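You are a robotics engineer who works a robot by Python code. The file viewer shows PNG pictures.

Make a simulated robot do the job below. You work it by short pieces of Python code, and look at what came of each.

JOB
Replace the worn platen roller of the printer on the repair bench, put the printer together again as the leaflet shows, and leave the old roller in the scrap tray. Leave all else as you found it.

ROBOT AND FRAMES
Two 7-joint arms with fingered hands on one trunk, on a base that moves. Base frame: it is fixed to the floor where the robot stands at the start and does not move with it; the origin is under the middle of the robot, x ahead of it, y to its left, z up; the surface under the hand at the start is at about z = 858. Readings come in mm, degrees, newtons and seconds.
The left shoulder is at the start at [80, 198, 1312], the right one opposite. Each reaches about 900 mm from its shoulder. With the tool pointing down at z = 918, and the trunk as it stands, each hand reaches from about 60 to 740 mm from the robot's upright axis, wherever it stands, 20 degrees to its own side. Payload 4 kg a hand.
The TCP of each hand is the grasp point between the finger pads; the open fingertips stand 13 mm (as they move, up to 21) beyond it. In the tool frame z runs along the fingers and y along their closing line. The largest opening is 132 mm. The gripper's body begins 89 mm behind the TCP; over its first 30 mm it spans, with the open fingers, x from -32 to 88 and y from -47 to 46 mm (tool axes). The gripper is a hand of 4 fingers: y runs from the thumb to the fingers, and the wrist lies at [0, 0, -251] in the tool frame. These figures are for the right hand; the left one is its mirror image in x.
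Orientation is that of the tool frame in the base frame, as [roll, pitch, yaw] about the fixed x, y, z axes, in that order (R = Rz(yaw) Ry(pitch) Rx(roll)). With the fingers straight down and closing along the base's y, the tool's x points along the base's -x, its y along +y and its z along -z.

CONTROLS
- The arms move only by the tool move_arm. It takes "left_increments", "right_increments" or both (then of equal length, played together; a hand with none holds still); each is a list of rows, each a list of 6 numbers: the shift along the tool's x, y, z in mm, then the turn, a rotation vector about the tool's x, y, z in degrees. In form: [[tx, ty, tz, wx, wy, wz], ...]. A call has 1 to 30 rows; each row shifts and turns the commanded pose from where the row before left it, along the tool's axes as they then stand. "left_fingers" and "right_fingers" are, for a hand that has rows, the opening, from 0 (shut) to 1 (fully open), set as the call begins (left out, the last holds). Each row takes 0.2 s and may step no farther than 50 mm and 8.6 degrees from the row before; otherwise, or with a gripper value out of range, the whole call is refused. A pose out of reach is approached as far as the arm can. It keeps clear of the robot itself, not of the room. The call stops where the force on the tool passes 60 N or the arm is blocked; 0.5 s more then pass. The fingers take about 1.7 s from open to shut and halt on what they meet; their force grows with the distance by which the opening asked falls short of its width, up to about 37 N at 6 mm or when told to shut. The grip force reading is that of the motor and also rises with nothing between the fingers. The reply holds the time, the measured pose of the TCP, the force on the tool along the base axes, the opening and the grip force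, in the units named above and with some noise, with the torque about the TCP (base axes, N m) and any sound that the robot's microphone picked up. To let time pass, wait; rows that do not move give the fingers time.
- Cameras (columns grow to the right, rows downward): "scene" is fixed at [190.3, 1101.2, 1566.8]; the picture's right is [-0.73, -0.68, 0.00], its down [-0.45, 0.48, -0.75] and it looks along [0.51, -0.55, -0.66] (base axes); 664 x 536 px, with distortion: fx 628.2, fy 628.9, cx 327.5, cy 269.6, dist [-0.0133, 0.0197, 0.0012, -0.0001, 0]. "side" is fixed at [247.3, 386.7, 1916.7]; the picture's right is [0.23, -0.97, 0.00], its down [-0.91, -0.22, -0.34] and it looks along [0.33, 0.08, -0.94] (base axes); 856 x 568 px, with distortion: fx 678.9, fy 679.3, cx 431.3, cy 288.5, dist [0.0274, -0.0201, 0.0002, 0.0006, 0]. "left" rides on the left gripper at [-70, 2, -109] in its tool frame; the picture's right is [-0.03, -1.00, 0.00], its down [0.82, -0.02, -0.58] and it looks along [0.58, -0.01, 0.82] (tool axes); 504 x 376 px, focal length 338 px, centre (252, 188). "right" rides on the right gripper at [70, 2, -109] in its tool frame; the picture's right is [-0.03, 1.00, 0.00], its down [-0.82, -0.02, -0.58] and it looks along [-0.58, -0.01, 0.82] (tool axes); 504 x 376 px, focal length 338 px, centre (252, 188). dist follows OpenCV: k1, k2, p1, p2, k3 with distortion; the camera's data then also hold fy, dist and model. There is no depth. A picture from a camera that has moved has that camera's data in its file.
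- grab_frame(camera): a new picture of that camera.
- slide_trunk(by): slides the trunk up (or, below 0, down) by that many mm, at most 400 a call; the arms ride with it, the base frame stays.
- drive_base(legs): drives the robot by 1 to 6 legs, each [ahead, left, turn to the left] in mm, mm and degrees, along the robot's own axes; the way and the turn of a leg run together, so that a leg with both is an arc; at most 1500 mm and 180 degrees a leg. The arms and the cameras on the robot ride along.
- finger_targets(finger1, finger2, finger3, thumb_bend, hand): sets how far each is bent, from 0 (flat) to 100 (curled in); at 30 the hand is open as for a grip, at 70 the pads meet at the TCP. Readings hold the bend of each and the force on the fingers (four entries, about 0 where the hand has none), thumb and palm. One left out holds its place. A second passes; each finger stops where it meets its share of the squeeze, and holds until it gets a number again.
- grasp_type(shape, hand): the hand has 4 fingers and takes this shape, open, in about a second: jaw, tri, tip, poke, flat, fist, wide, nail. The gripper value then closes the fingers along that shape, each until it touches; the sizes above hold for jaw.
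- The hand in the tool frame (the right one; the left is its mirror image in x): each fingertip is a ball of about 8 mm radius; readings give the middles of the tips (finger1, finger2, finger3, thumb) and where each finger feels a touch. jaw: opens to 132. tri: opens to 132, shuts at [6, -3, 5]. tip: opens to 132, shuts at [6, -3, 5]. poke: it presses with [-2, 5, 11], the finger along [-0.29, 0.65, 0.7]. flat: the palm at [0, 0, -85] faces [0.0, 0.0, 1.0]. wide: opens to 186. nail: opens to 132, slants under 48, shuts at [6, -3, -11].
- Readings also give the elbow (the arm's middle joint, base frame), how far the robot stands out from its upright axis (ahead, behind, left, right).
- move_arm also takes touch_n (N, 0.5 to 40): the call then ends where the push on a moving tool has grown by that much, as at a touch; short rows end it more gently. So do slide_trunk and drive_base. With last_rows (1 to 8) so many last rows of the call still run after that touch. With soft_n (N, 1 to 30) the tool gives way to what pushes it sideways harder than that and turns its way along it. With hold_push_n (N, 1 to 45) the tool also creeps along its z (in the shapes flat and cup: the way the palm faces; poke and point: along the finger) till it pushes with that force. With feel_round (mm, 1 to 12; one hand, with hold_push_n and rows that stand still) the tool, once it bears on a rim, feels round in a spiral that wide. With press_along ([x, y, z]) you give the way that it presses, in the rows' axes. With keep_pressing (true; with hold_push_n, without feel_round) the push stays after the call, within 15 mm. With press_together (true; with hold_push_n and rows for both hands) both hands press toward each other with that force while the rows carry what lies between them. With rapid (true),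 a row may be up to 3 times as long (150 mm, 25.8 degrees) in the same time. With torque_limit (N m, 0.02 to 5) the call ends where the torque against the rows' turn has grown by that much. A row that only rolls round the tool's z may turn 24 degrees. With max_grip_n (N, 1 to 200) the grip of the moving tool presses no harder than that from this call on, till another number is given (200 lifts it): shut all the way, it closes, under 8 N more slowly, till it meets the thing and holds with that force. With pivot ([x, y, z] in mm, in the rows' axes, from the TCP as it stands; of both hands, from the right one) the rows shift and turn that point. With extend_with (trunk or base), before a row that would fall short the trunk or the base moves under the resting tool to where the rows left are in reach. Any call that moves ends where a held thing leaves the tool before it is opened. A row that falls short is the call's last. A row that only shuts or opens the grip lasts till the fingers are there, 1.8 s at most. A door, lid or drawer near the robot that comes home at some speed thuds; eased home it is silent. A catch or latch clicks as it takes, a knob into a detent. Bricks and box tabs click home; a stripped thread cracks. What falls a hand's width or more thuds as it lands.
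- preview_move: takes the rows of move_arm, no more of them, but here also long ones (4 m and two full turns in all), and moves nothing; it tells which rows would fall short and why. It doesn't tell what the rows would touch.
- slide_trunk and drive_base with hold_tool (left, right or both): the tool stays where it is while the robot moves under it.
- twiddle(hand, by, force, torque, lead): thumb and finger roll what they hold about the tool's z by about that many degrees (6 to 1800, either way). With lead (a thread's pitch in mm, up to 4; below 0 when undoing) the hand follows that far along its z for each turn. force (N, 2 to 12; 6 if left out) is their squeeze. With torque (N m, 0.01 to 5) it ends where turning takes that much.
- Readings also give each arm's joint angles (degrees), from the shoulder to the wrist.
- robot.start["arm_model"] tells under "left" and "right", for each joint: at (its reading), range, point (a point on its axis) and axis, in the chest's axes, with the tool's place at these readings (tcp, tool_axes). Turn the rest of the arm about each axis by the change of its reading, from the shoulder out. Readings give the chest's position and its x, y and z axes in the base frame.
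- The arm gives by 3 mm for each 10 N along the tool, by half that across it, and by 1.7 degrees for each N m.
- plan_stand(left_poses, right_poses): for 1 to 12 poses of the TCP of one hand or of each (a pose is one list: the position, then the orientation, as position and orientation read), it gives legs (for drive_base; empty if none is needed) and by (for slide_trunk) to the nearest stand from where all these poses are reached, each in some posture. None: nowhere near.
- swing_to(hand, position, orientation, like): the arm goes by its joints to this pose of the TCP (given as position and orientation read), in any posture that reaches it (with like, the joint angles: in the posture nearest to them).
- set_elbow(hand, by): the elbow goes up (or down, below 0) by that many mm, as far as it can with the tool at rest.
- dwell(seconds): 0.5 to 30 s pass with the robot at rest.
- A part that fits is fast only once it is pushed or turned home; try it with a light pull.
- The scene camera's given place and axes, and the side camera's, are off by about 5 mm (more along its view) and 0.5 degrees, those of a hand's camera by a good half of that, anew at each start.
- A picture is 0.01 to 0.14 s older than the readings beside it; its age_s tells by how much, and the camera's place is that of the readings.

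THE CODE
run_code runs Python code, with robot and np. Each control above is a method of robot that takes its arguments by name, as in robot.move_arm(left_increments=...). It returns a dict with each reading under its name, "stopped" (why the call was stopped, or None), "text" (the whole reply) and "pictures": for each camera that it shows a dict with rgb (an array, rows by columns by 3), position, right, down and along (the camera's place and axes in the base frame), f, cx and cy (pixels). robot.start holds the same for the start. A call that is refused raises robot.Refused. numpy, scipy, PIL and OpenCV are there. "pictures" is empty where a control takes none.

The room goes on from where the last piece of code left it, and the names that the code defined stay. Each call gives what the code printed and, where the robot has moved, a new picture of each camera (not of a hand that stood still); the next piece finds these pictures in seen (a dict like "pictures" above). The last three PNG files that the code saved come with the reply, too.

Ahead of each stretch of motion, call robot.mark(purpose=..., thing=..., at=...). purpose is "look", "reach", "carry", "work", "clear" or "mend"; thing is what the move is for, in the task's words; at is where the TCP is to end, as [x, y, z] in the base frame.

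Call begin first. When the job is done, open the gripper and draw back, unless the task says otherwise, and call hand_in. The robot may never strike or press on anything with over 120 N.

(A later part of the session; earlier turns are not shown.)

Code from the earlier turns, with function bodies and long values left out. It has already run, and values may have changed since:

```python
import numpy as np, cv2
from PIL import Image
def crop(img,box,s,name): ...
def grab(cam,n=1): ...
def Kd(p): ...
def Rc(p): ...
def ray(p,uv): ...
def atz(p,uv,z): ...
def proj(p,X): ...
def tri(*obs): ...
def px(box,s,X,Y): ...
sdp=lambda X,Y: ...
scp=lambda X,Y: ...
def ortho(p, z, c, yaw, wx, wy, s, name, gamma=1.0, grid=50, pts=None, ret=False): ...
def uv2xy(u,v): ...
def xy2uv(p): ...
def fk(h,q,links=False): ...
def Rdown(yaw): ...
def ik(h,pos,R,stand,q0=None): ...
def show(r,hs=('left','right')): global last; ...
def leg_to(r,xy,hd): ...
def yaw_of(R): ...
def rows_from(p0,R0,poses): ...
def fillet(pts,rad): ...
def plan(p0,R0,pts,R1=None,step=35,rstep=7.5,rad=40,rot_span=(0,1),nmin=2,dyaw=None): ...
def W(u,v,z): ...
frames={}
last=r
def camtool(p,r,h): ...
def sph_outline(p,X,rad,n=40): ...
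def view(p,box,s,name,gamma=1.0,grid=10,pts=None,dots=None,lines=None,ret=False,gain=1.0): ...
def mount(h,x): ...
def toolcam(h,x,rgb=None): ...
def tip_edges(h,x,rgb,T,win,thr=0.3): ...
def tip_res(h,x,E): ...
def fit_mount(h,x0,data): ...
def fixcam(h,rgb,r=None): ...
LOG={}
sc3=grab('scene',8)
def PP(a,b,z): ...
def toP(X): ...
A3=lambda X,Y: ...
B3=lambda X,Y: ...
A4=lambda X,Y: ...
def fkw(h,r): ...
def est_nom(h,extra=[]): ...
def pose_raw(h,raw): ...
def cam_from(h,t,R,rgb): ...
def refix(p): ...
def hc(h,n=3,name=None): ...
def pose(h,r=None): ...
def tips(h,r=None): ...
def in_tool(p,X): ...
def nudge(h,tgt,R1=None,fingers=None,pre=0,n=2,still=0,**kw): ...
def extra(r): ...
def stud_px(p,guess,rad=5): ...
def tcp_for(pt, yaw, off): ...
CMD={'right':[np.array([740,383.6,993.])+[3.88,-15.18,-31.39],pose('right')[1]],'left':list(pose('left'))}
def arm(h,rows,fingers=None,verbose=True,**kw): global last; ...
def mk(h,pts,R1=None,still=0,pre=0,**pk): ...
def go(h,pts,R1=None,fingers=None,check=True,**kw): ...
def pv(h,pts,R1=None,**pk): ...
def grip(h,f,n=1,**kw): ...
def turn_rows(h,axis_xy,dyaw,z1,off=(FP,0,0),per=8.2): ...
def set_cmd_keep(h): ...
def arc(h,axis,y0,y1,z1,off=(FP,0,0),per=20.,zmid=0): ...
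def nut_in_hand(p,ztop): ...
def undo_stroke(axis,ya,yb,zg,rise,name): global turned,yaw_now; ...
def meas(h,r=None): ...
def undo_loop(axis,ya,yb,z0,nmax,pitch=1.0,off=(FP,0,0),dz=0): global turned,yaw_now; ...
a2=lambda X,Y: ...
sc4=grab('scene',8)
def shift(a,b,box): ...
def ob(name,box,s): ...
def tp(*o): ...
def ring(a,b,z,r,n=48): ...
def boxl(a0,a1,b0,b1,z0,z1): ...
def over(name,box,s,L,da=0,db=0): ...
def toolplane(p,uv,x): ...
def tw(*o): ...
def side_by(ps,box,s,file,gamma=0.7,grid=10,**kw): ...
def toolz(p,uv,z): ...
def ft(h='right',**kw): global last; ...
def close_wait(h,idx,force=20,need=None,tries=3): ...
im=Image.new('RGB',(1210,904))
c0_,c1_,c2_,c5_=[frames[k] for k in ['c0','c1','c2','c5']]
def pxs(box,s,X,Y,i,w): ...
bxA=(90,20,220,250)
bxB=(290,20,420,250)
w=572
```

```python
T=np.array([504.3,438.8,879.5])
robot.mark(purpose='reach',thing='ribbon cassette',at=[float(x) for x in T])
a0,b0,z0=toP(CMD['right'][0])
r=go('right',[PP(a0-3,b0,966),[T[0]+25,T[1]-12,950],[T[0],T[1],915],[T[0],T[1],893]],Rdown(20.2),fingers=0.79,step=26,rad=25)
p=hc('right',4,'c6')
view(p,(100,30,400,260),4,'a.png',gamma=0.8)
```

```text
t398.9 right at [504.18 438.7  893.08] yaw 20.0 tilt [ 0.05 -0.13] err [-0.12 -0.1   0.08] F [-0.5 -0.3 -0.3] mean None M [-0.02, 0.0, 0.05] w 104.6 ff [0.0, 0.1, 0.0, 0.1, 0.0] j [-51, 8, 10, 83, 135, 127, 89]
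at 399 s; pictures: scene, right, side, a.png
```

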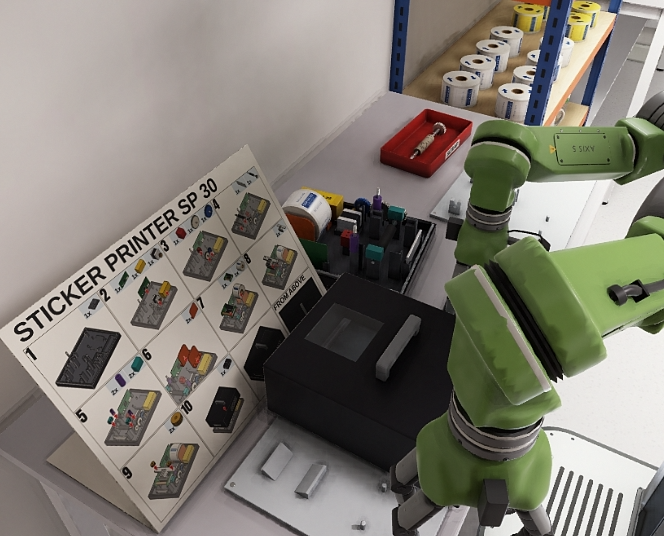

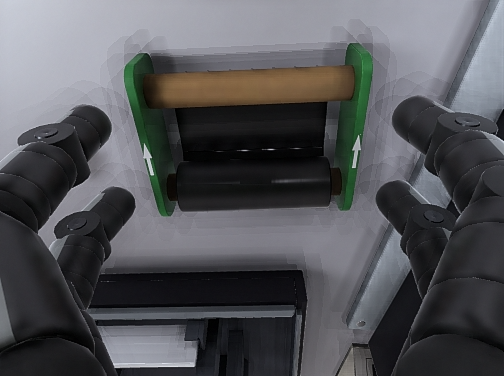

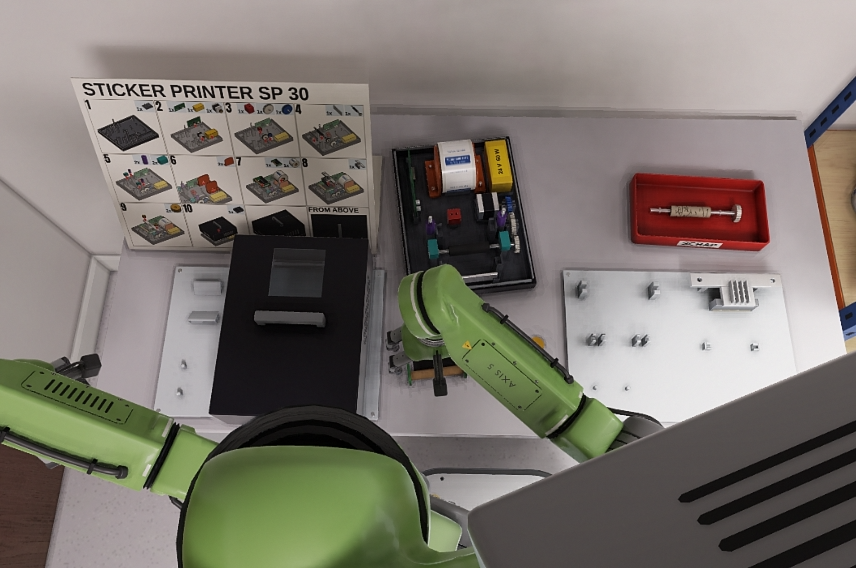

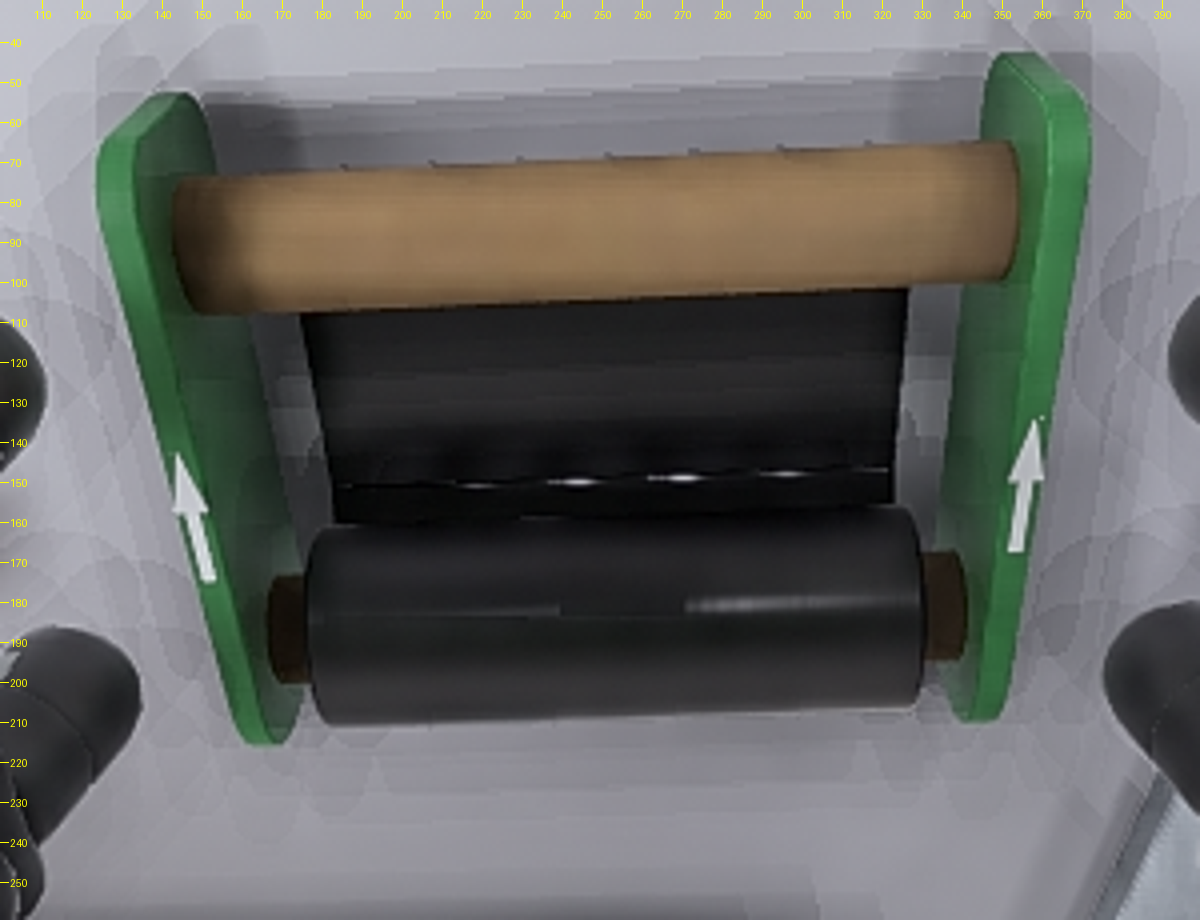

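```python
c0=CMD['right'][0]
r=go('right',[[c0[0],c0[1],879.0]],Rdown(20.4),step=7)
r=close_wait('right',(0,1,2,4),force=20,need=12)
print(r['right_finger forces'],r['right_width'],r['right_touch'],r['right_wrist_force'],meas('right')[0])
p=hc('right',4,'c7')
if min(r['right_finger forces'][k] for k in (0,1,2,4))>10:
    robot.mark(purpose='carry',thing='ribbon cassette',at=[float(x) for x in PP(-36.4,-0.4,939.5)])
    p0=CMD['right'][0]
    r=go('right',[[p0[0],p0[1],950],PP(-110,15,975),PP(-37,-0.4,975),PP(-37,-0.4,955)],Rdown(20.2),step=24,rad=18)
    p=hc('right',5,'c8');print(toP(meas('right')[0]),toP(p['t']))
    side_by([frames['c2'],frames['c3'],p],(105,25,175,200),5.5,'a.png',gamma=0.8)
    side_by([frames['c2'],frames['c3'],p],(330,20,400,195),5.5,'b.png',gamma=0.8)
```

```text
t399.9 right at [504.24 438.03 879.07] yaw 20.5 tilt [-0.   -0.19] err [-0.03 -0.74  0.07] F [-0.3 -0.1  0.7] mean None M [-0.05, 0.0, 0.03] w 104.6 ff [0.1, 0.0, 0.0, 0.1, 0.0] j [-51, 9, 9, 82, 137, 123, 90]
[17.8, 17.3, 18.4, 0.1, 16.8, 0.0] 85.1 [[17.6, 45.2, 5.4], [-18.9, 45.5, 5.1], [-17.6, -46.0, 4.3], [17.8, -47.0, 5.2]] [0.1, -0.1, -0.5] [504.24 437.92 878.97]
t404.8 right at [685.3  426.22 955.64] yaw 20.5 tilt [-0.07 -0.24] err [0.22 0.68 0.64] F [ 0.  -0.5  0.5] mean None M [-0.01, 0.01, -0.03] w 84.5 ff [17.9, 17.1, 18.3, 0.0, 16.6] j [-32, 28, 11, 64, 133, 129, 68]
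   tips [[18.5, 50.4, 4.8], [-18.0, 51.0, 4.8], [-18.7, -50.8, 4.4], [17.2, -50.9, 4.9]] touch [[17.5, 45.1, 4.6], [-19.1, 45.2, 5.2], [-18.2, -46.3, 6.1], [18.1, -46.8, 5.7]]
[-36.6   0.2 955.6] [-36.6   0.5 956. ]
at 405 s; pictures: scene, right, side, a.png, b.png
```

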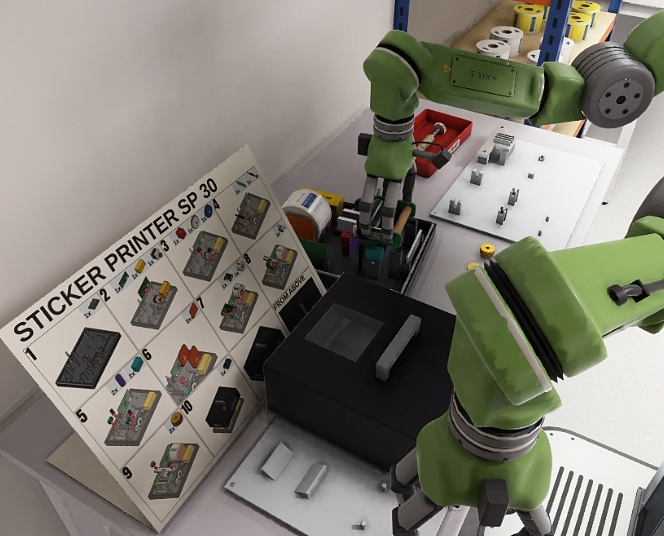

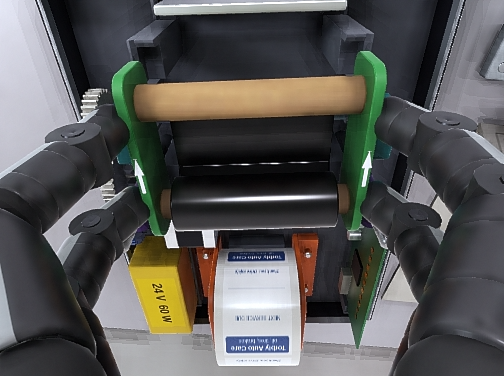

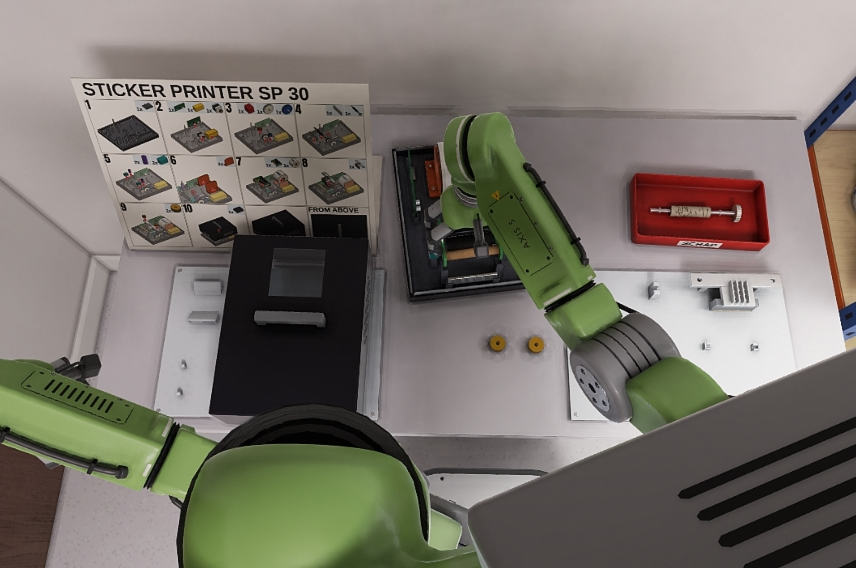

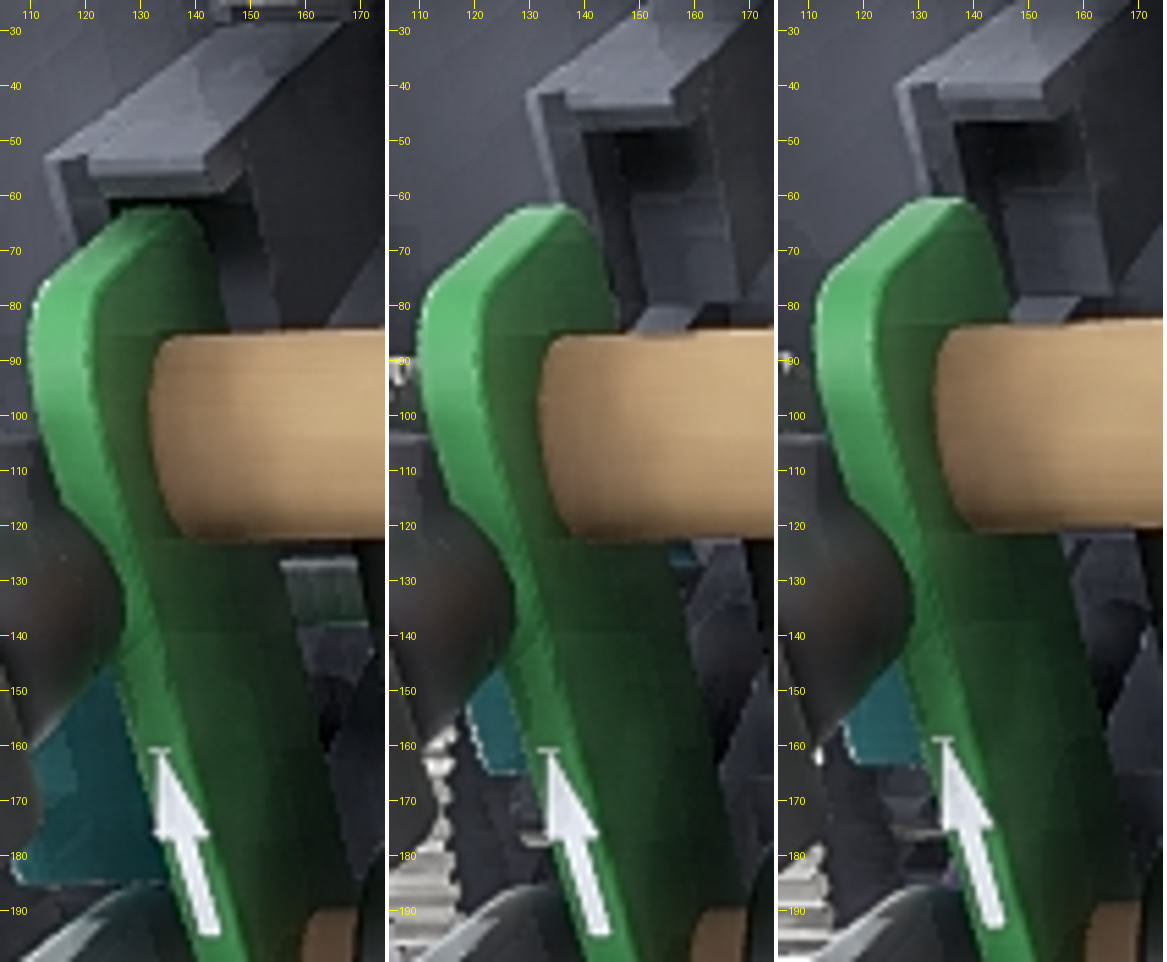

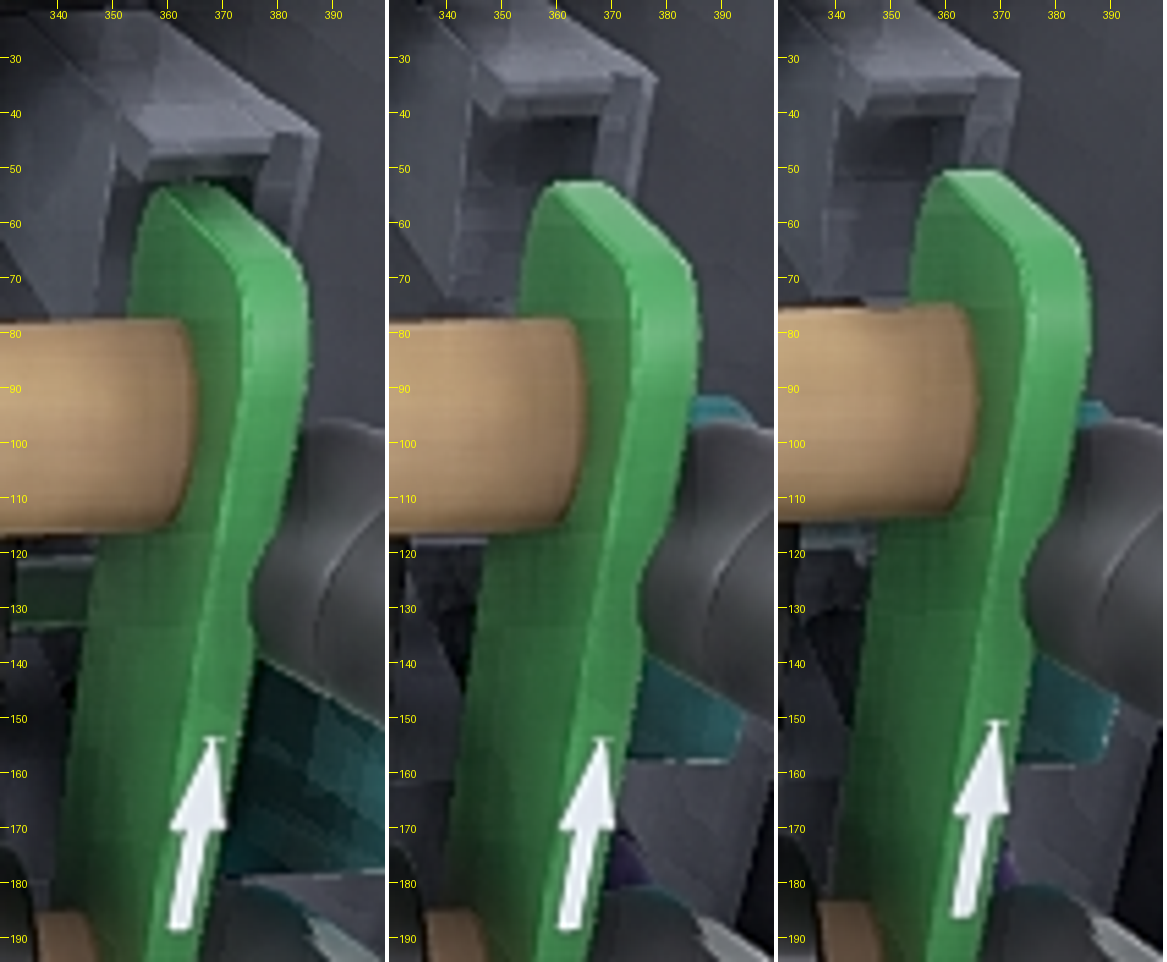

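```python
c2,c8=frames['c2'],frames['c8']
for zp in (919,921):
    P2=np.array([toolz(c2,q,938.1-zp) for q in [(112.8,53.3),(387.7,43.3)]]);P8=np.array([toolz(c8,q,955.8-zp) for q in [(126.0,39.5),(373.5,33)]])
    print(zp,P2.round(2),P8.round(2))
A2=np.array([toolz(c2,q,0) for q in [(133.5,161.3),(368,153.8)]]);A8=np.array([toolz(c8,q,0) for q in [(134.5,159.3),(369,150.8)]])
print(A2.round(2),A8.round(2))
ang=lambda P:np.degrees(np.arctan2(P[1,0]-P[0,0],P[1,1]-P[0,1]))
print('post ang',ang(P2),ang(P8),'cass ang',ang(A2),ang(A8))
print('d', (P8.mean(0)-A8.mean(0))-(P2.mean(0)-A2.mean(0)))
```

```text
919 [[ 40.79 -49.26  19.1 ]
 [ 40.97  49.72  19.1 ]] [[ 41.83 -49.6   36.8 ]
 [ 41.01  49.83  36.8 ]]
921 [[ 41.25 -48.45  17.1 ]
 [ 41.43  48.98  17.1 ]] [[ 42.22 -48.89  34.8 ]
 [ 41.41  49.18  34.8 ]]
[[  6.5  -44.28   0.  ]
 [  6.92  43.04   0.  ]] [[  7.35 -43.7    0.  ]
 [  8.17  43.2    0.  ]]
post ang 0.10678873729679182 -0.4725972843407129 cass ang 0.2735375874049081 0.5423553489791968
d [-0.57 -0.49 17.7 ]
at 405 s; pictures: none, as the robot has not moved
```

```python
c0,R0=CMD['right']; T=c0+R0@np.array([-0.5,-0.5,0])
robot.mark(purpose='work',thing='ribbon cassette',at=[float(T[0]),float(T[1]),938.])
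r=go('right',[[T[0],T[1],952],[T[0],T[1],933]],Rdown(yaw_of(R0)-0.8),step=2.2,rad=0.5,rot_span=(0,0.2),touch_n=6)
p=hc('right',5,'c9');print(toP(meas('right')[0]),toP(p['t']),r.get('heard'))
side_by([frames['c2'],p],(105,25,195,200),5.5,'a.png',gamma=0.8)
side_by([frames['c2'],p],(315,20,405,195),5.5,'b.png',gamma=0.8)
```

```text
t407.9 right at [685.62 426.15 939.87] yaw 19.6 tilt [0.14 0.03] err [-0.16  0.74  6.87] F [ 0.5 -0.2  0.2] mean None M [0.02, 0.02, 0.0] w 84.4 ff [18.1, 17.3, 18.4, 0.0, 16.8] j [-32, 28, 9, 64, 136, 125, 71]
   STOP stopped in row 13 (right hand): the force on the tool changed by as much as was asked; the commanded pose now lies on the row's line, as far along as the tool got
   tips [[18.5, 50.4, 4.8], [-18.0, 51.0, 4.8], [-18.7, -50.8, 4.4], [17.2, -50.9, 4.9]] touch [[17.3, 44.4, 5.6], [-19.3, 45.6, 5.4], [-18.0, -46.5, 4.0], [18.5, -47.2, 5.1]]
[-36.3  -0.  939.9] [-36.4  -0.3 939.3] None
at 408 s; pictures: scene, right, side, a.png, b.png
```

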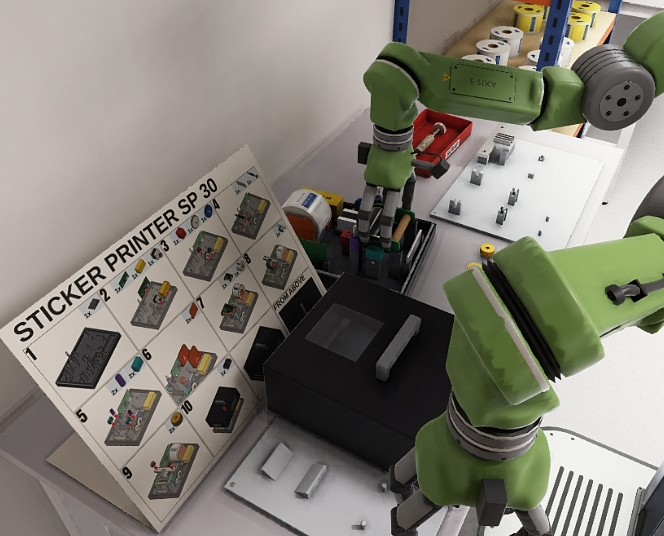

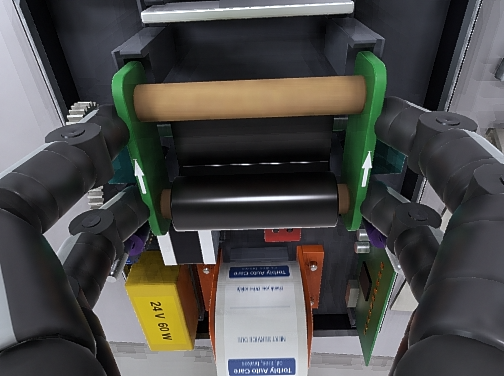

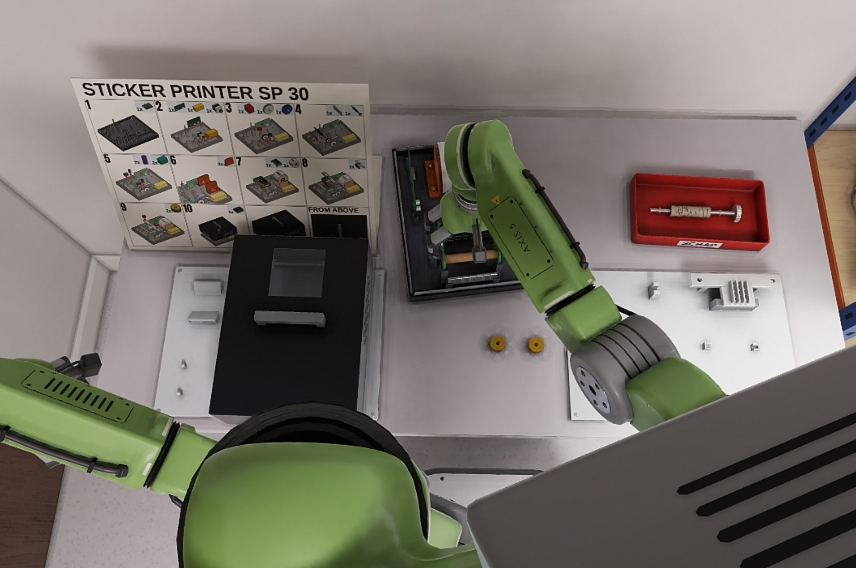

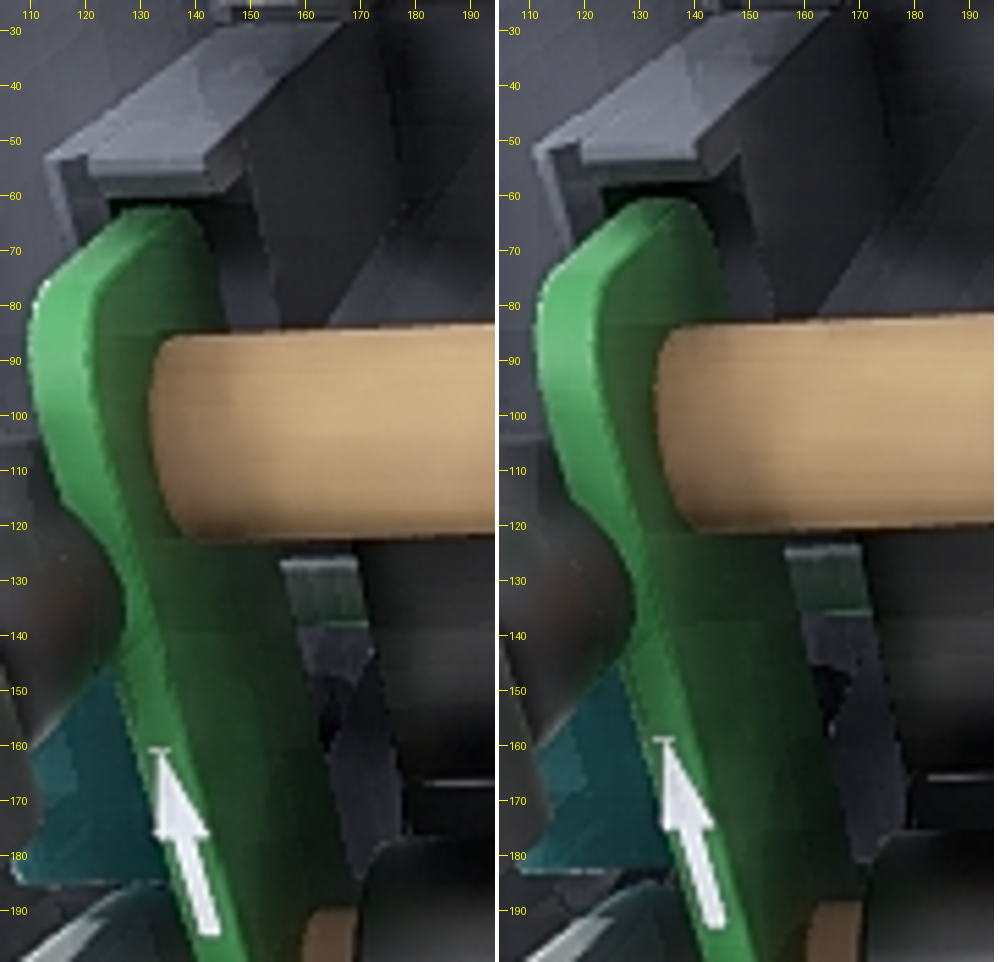

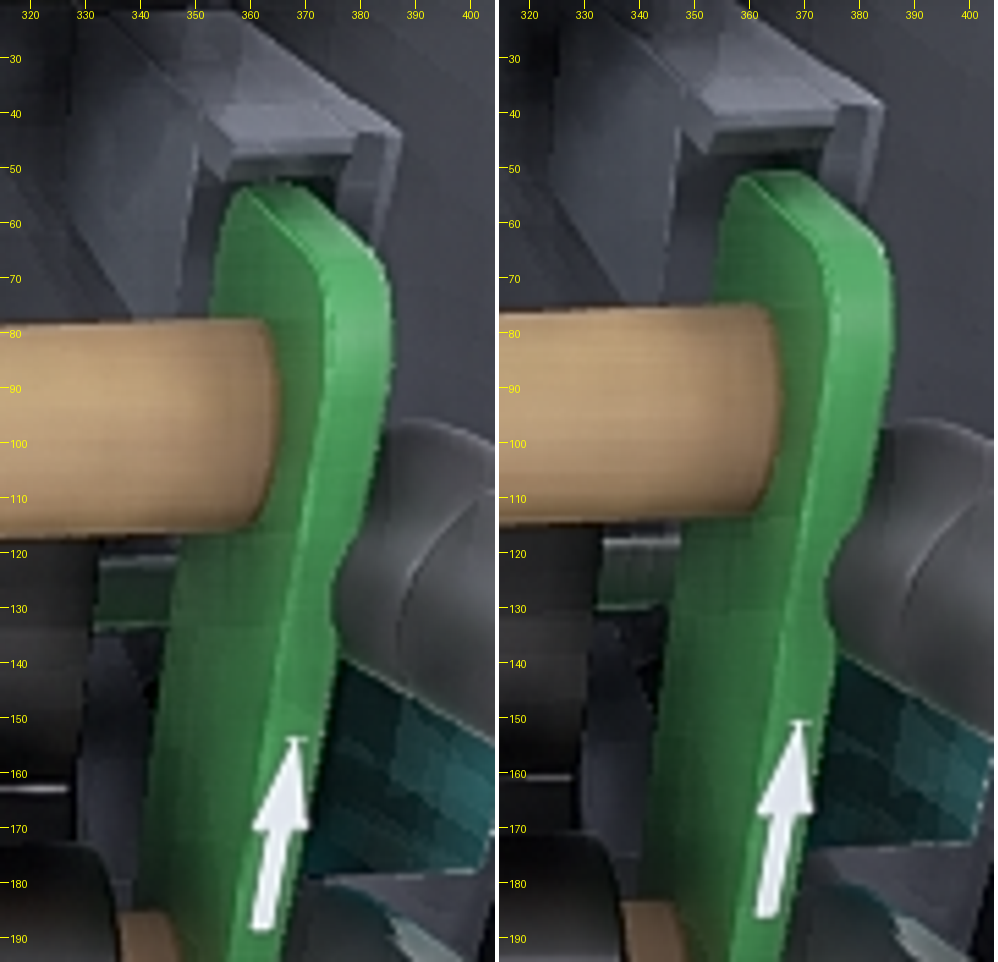

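```python
r=arm('right',[[0,-0.4,0.8,0,0,0],[0,-0.4,0.8,0,0,0],[0]*6,[0]*6],hold_push_n=12)
p=hc('right',5,'c10');print(toP(meas('right')[0]),toP(p['t']),r.get('heard'))
side_by([frames['c2'],p],(105,25,195,200),5.5,'a.png',gamma=0.8)
side_by([frames['c2'],p],(315,20,405,195),5.5,'b.png',gamma=0.8)
```

```text
t408.9 right at [684.77 425.19 937.91] yaw 19.5 tilt [ 0.4  -0.21] err [-1.12 -0.21 -0.36] F [-3.6 -2.2 11. ] mean [-2.81, -1.94, 13.68] M [-0.22, 0.03, 0.06] w 84.3 ff [20.4, 17.2, 22.7, 0.0, 17.2] j [-32, 28, 9, 63, 136, 124, 72]
   tips [[18.5, 50.4, 4.8], [-18.0, 51.0, 4.8], [-18.7, -50.8, 4.4], [17.2, -50.9, 4.9]] touch [[17.7, 45.8, 5.7], [-18.7, 46.2, 5.0], [-17.3, -47.3, 7.4], [17.9, -47.0, 5.4]]
[-37.4  -0.6 937.9] [-37.3  -1.1 938.1] None
at 409 s; pictures: scene, side, a.png, b.png
```

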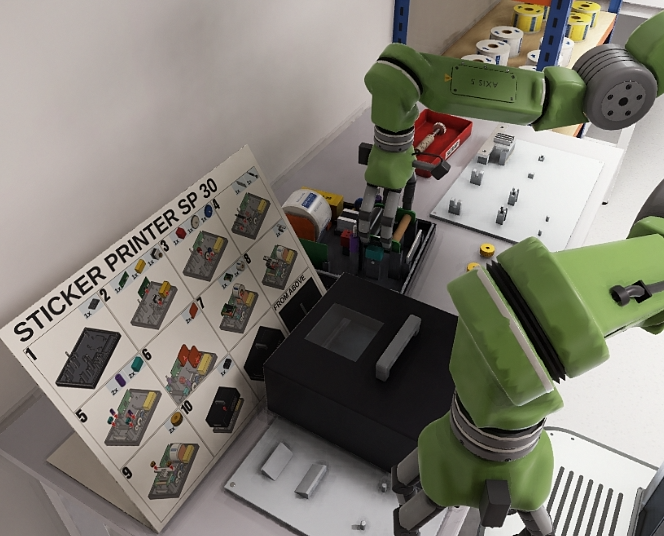

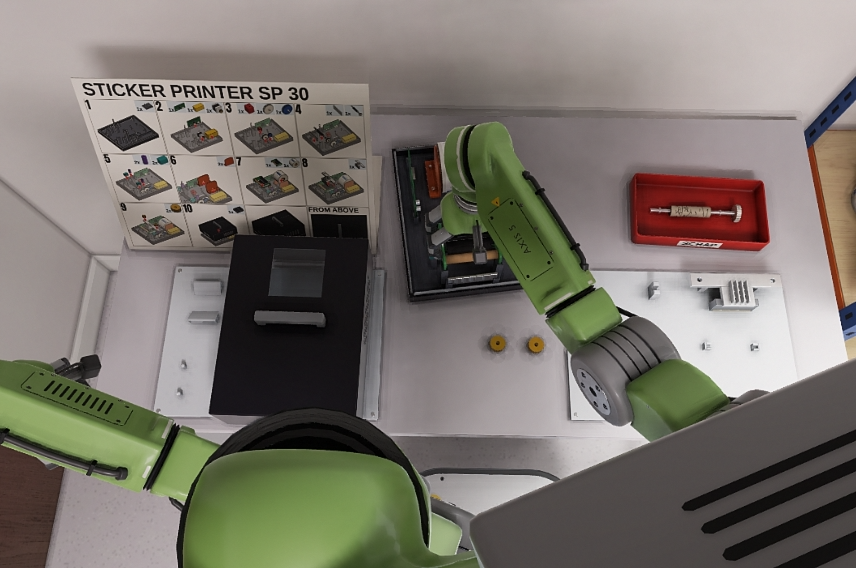

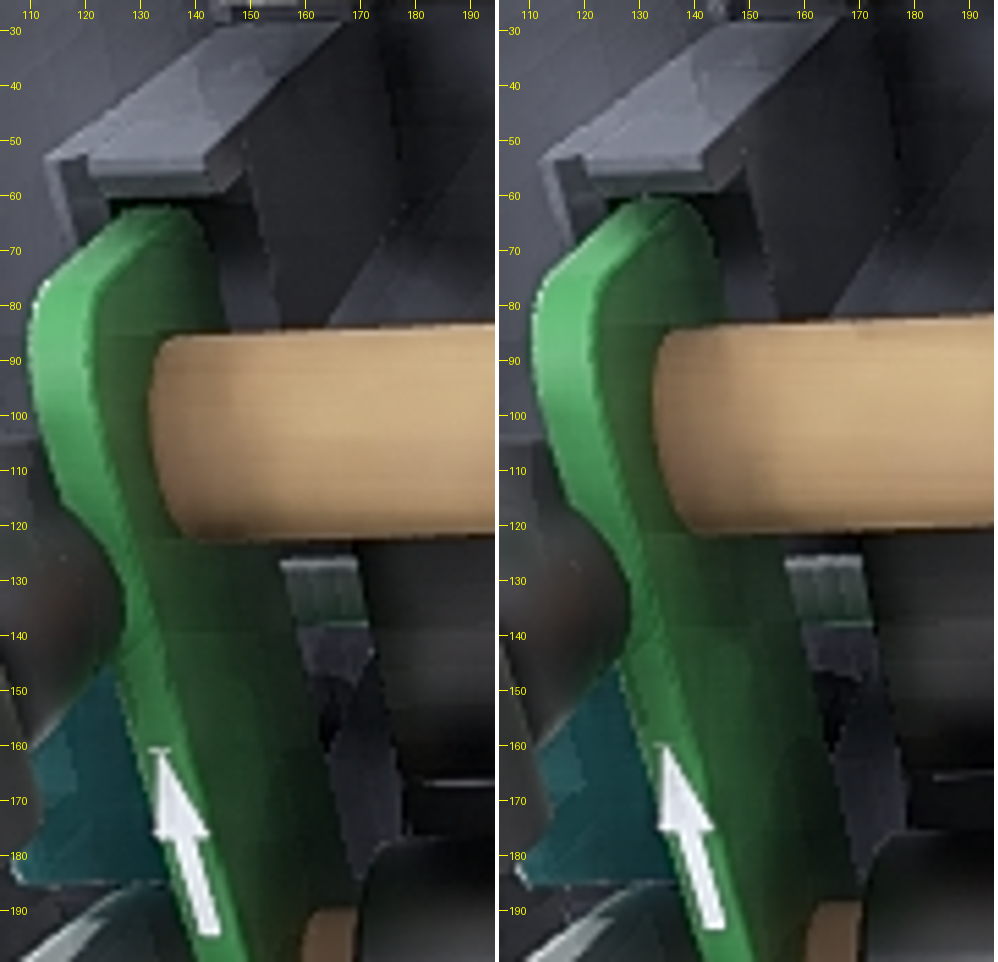

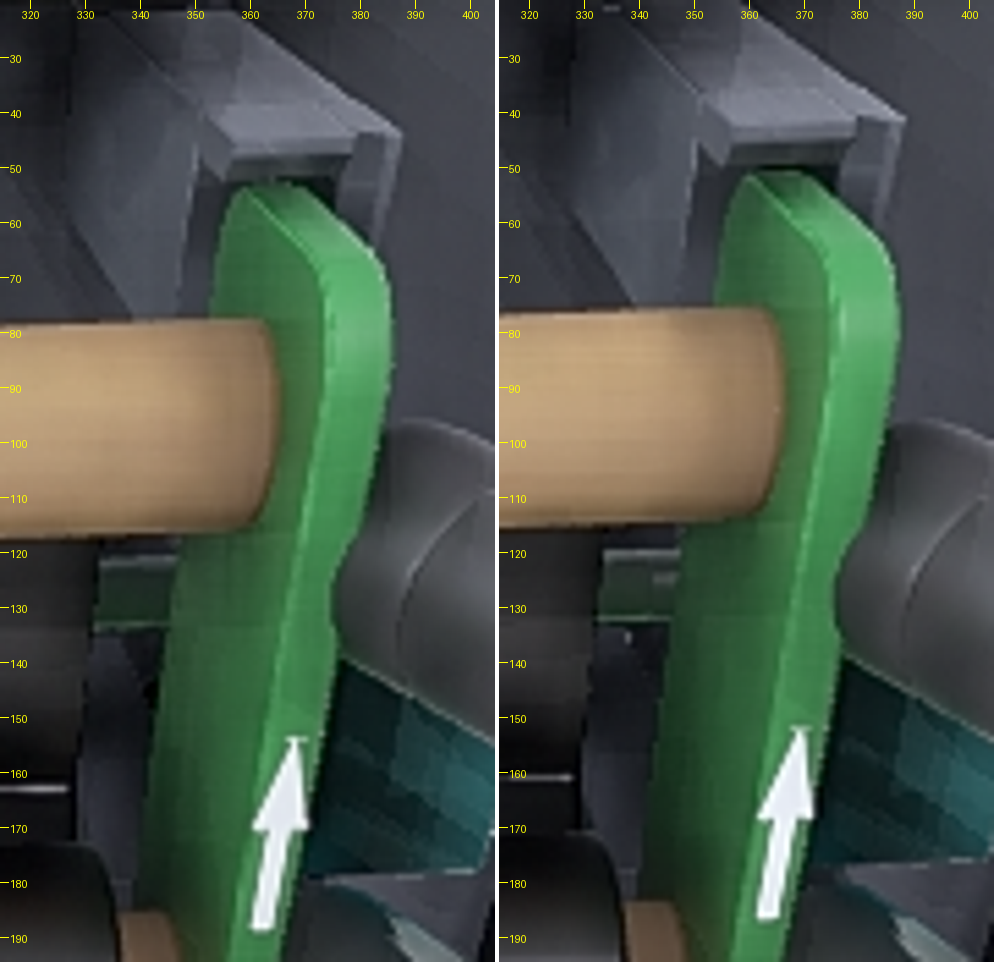

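```python
robot.mark(purpose='work',thing='ribbon cassette',at=[float(x) for x in PP(-37,-0.4,952)])
r=arm('right',[[0,0,-2,0,0,0],[0,0,-1,0,0,0],[0]*6,[0,0,-7,0,0,0],[0,0,-8,0,0,0],[0,0,-6,0,0,0]],0.76)
CMD['right']=list(meas('right'))
p=hc('right',4,'c11');print(toP(meas('right')[0]))
side_by([frames['c3'],p],(100,20,400,260),2,'a.png',gamma=0.8,grid=20)
```

```text
t410.6 right at [686.01 424.36 955.18] yaw 19.4 tilt [0.01 0.1 ] err [ 1.41 -0.91 -6.73] F [ 0.7 -0.1 -0.9] mean None M [0.02, 0.05, -0.02] w 101.3 ff [0.0, 0.0, 0.0, 0.0, 0.1] j [-32, 27, 11, 65, 134, 129, 68]
   ['heard: pop']
[-36.5  -1.8 955.2]
at 411 s; pictures: scene, right, side, a.png
```

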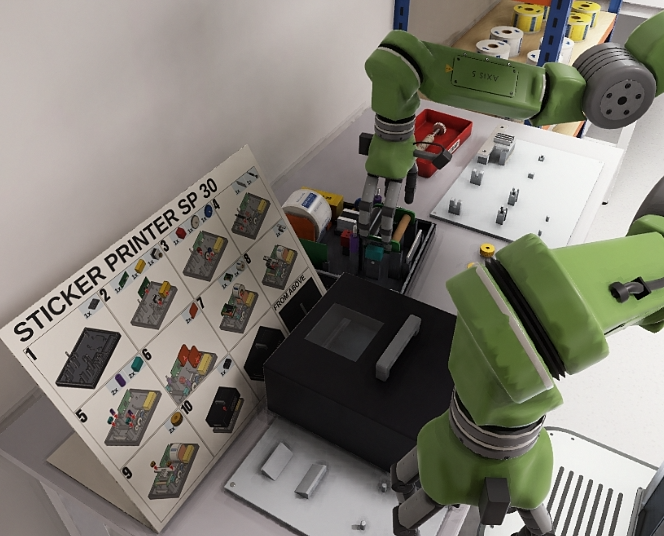

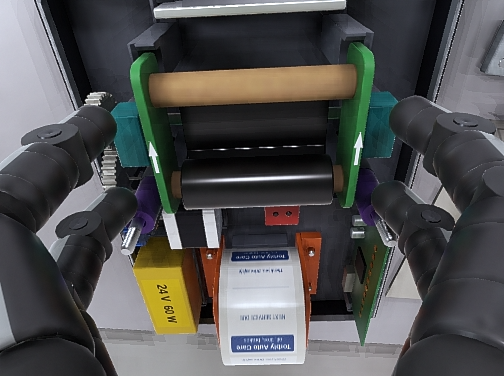

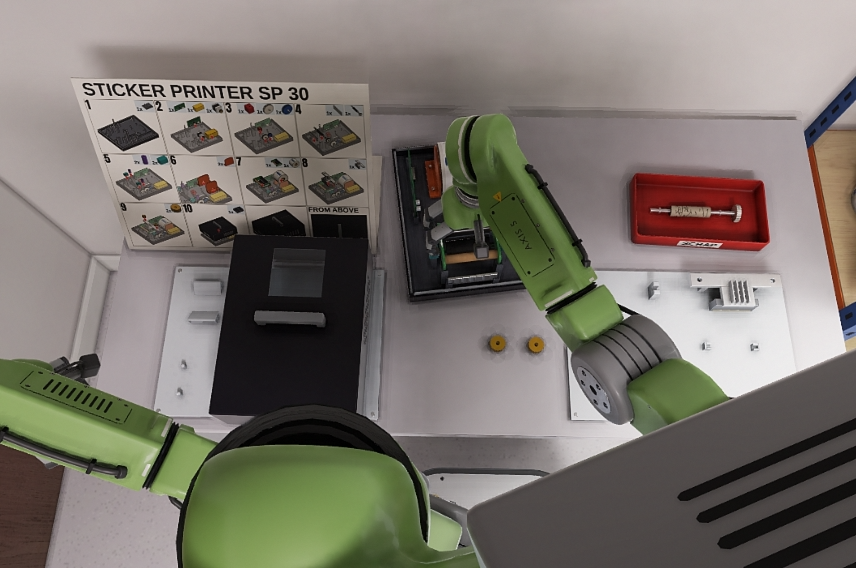

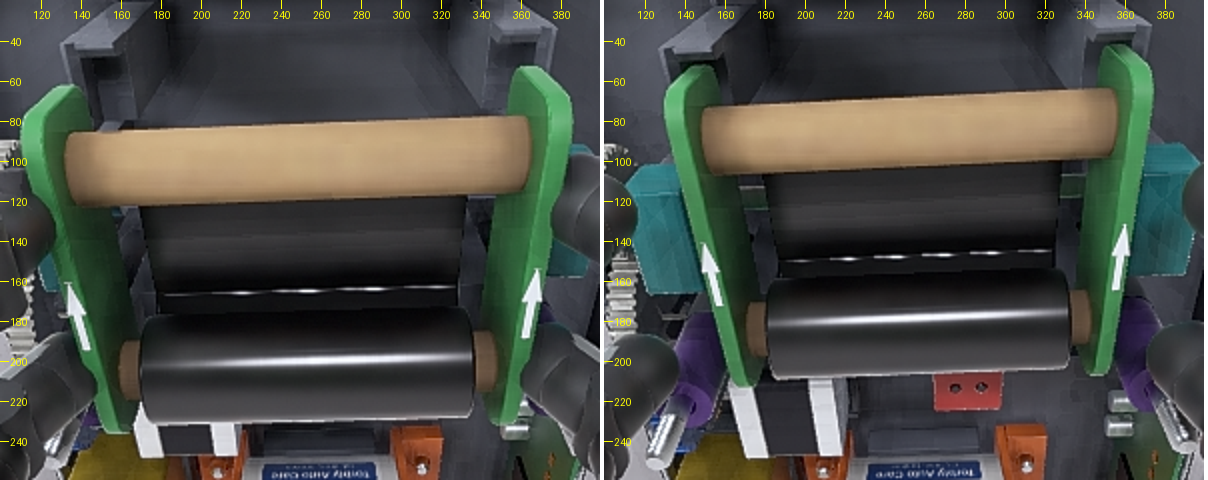

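```python
print(last['heard'])
c11=hc('right',10,'c11')
side_by([frames['c0'],c11],(95,60,175,180),7,'a.png',gamma=0.7)
side_by([frames['c0'],c11],(335,55,415,175),7,'b.png',gamma=0.7)
sc7=grab('scene',8)
side_by([sc3,sc4,sc7],(345,185,420,280),5,'c.png',gamma=0.7)
```

```text
pop
at 411 s; pictures: a.png, b.png, c.png
```

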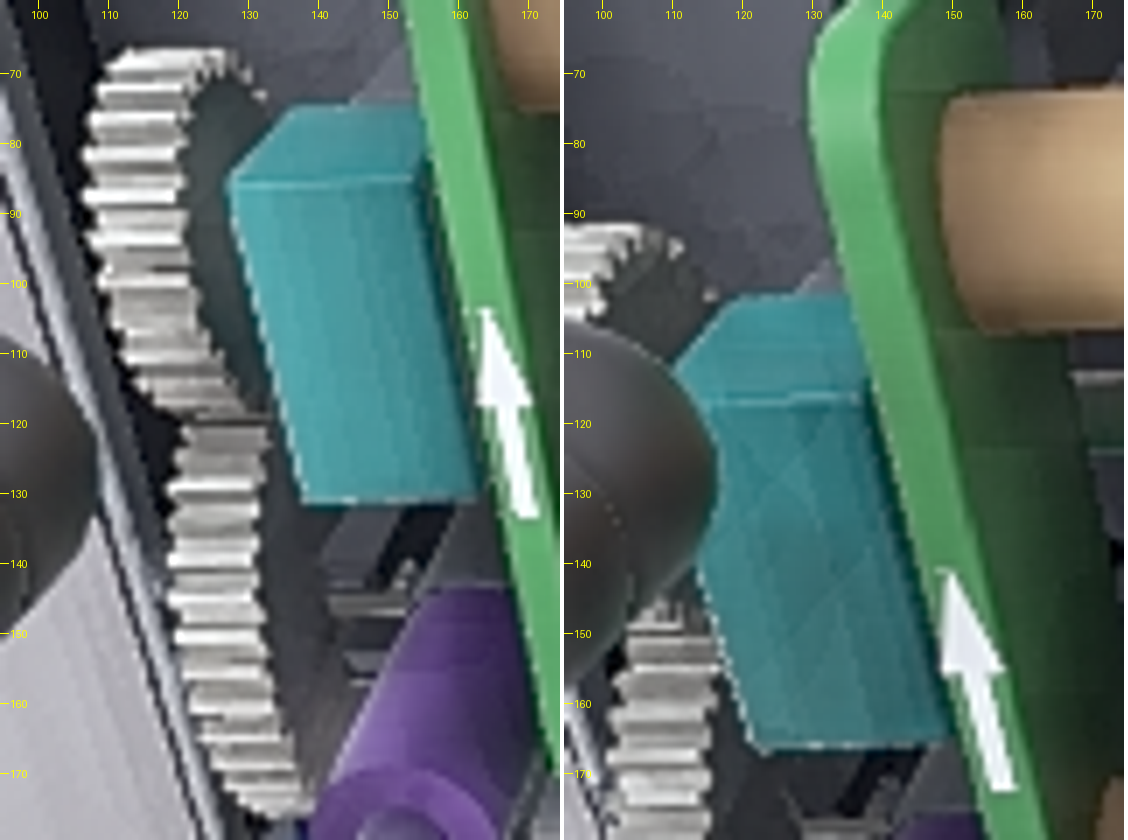

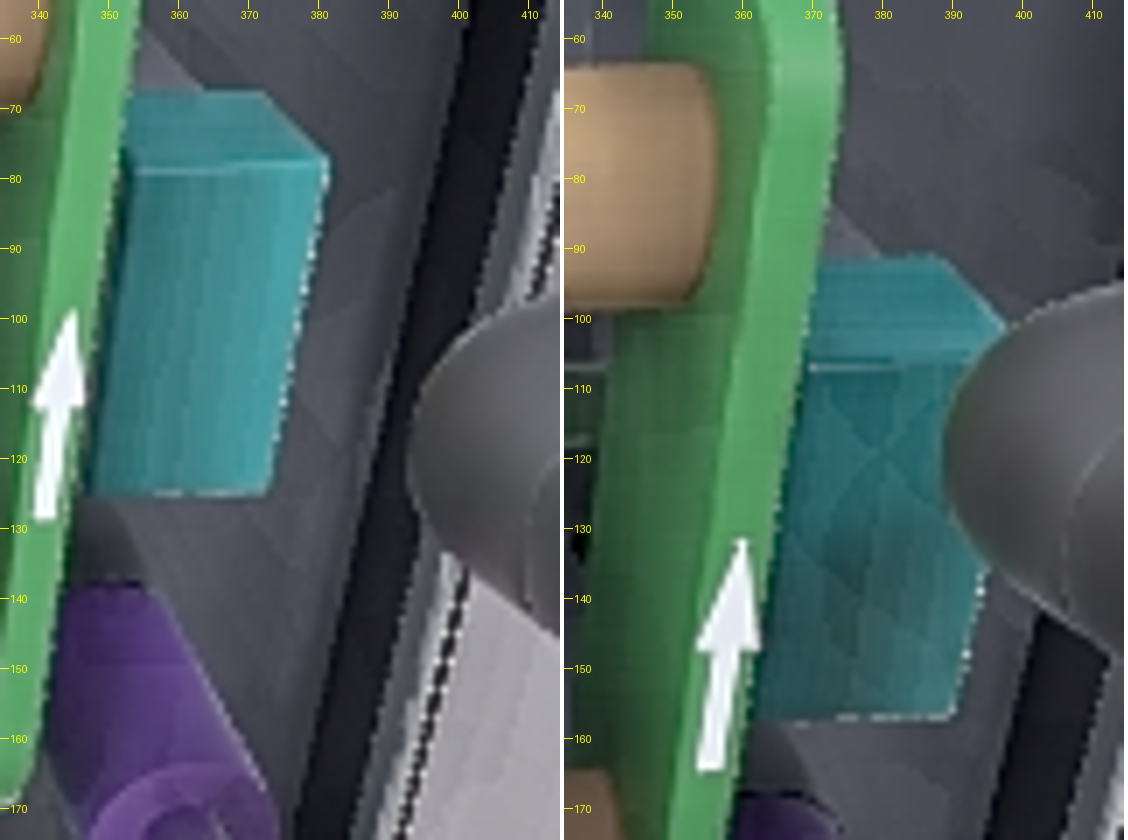

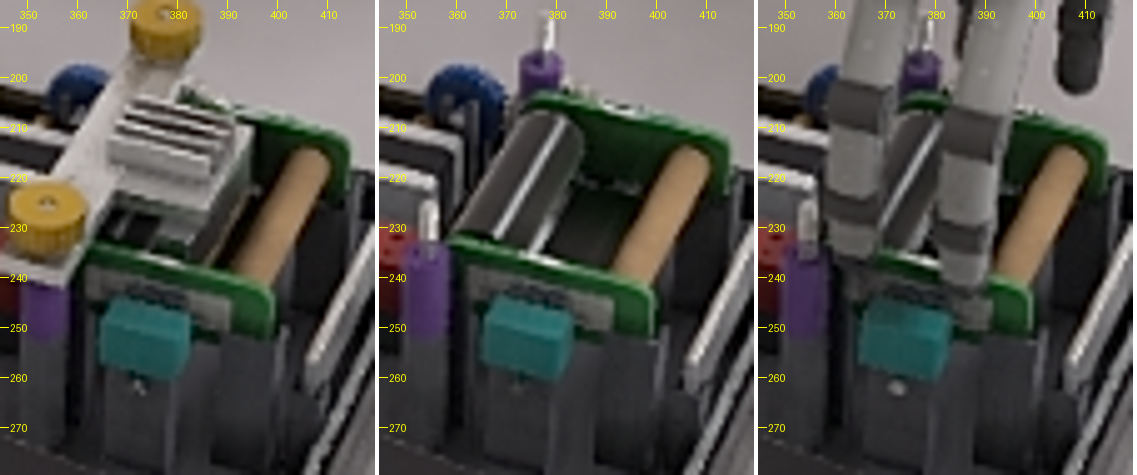

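```python
robot.mark(purpose='mend',thing='bearing caps',at=[float(x) for x in PP(-53.7,-0.6,937)])
print(last['right_fingertips'])
r=go('right',[PP(-53.7,-0.8,952),PP(-53.7,-0.8,945)],Rdown(20.2),step=9,rad=4)
p=hc('right',4,'c12')
r=go('right',[PP(-53.7,-0.8,932)],step=2,touch_n=9)
print(r.get('heard'),toP(meas('right')[0]))
p=hc('right',4,'c13');view(p,(60,60,440,260),3,'a.png',gamma=0.7,grid=20)
```

```text
[[18.9, 57.6, 5.1], [-17.8, 57.7, 4.4], [-18.2, -58.1, 5.4], [17.5, -57.7, 5.5]]
t411.9 right at [668.79 419.72 945.35] yaw 20.0 tilt [-0.17 -0.03] err [-0.77  0.38  0.35] F [ 0.4 -0.7 -0.2] mean None M [0.02, 0.02, 0.03] w 101.2 ff [0.0, 0.0, 0.1, 0.0, 0.1] j [-33, 23, 12, 68, 133, 130, 69]
t414.2 right at [670.51 420.87 939.14] yaw 20.1 tilt [0.28 0.07] err [0.94 1.52 7.14] F [ 0.3 -0.7 -0.5] mean None M [-0.01, -0.01, 0.01] w 100.3 ff [0.0, 0.1, 0.0, 0.0, 0.1] j [-33, 24, 11, 68, 134, 128, 70]
   STOP stopped in row 9 (right hand): the force on the tool changed by as much as was asked; the commanded pose now lies on the row's line, as far along as the tool got
None [-52.3   0.3 939.1]
at 414 s; pictures: scene, right, side, a.png
```

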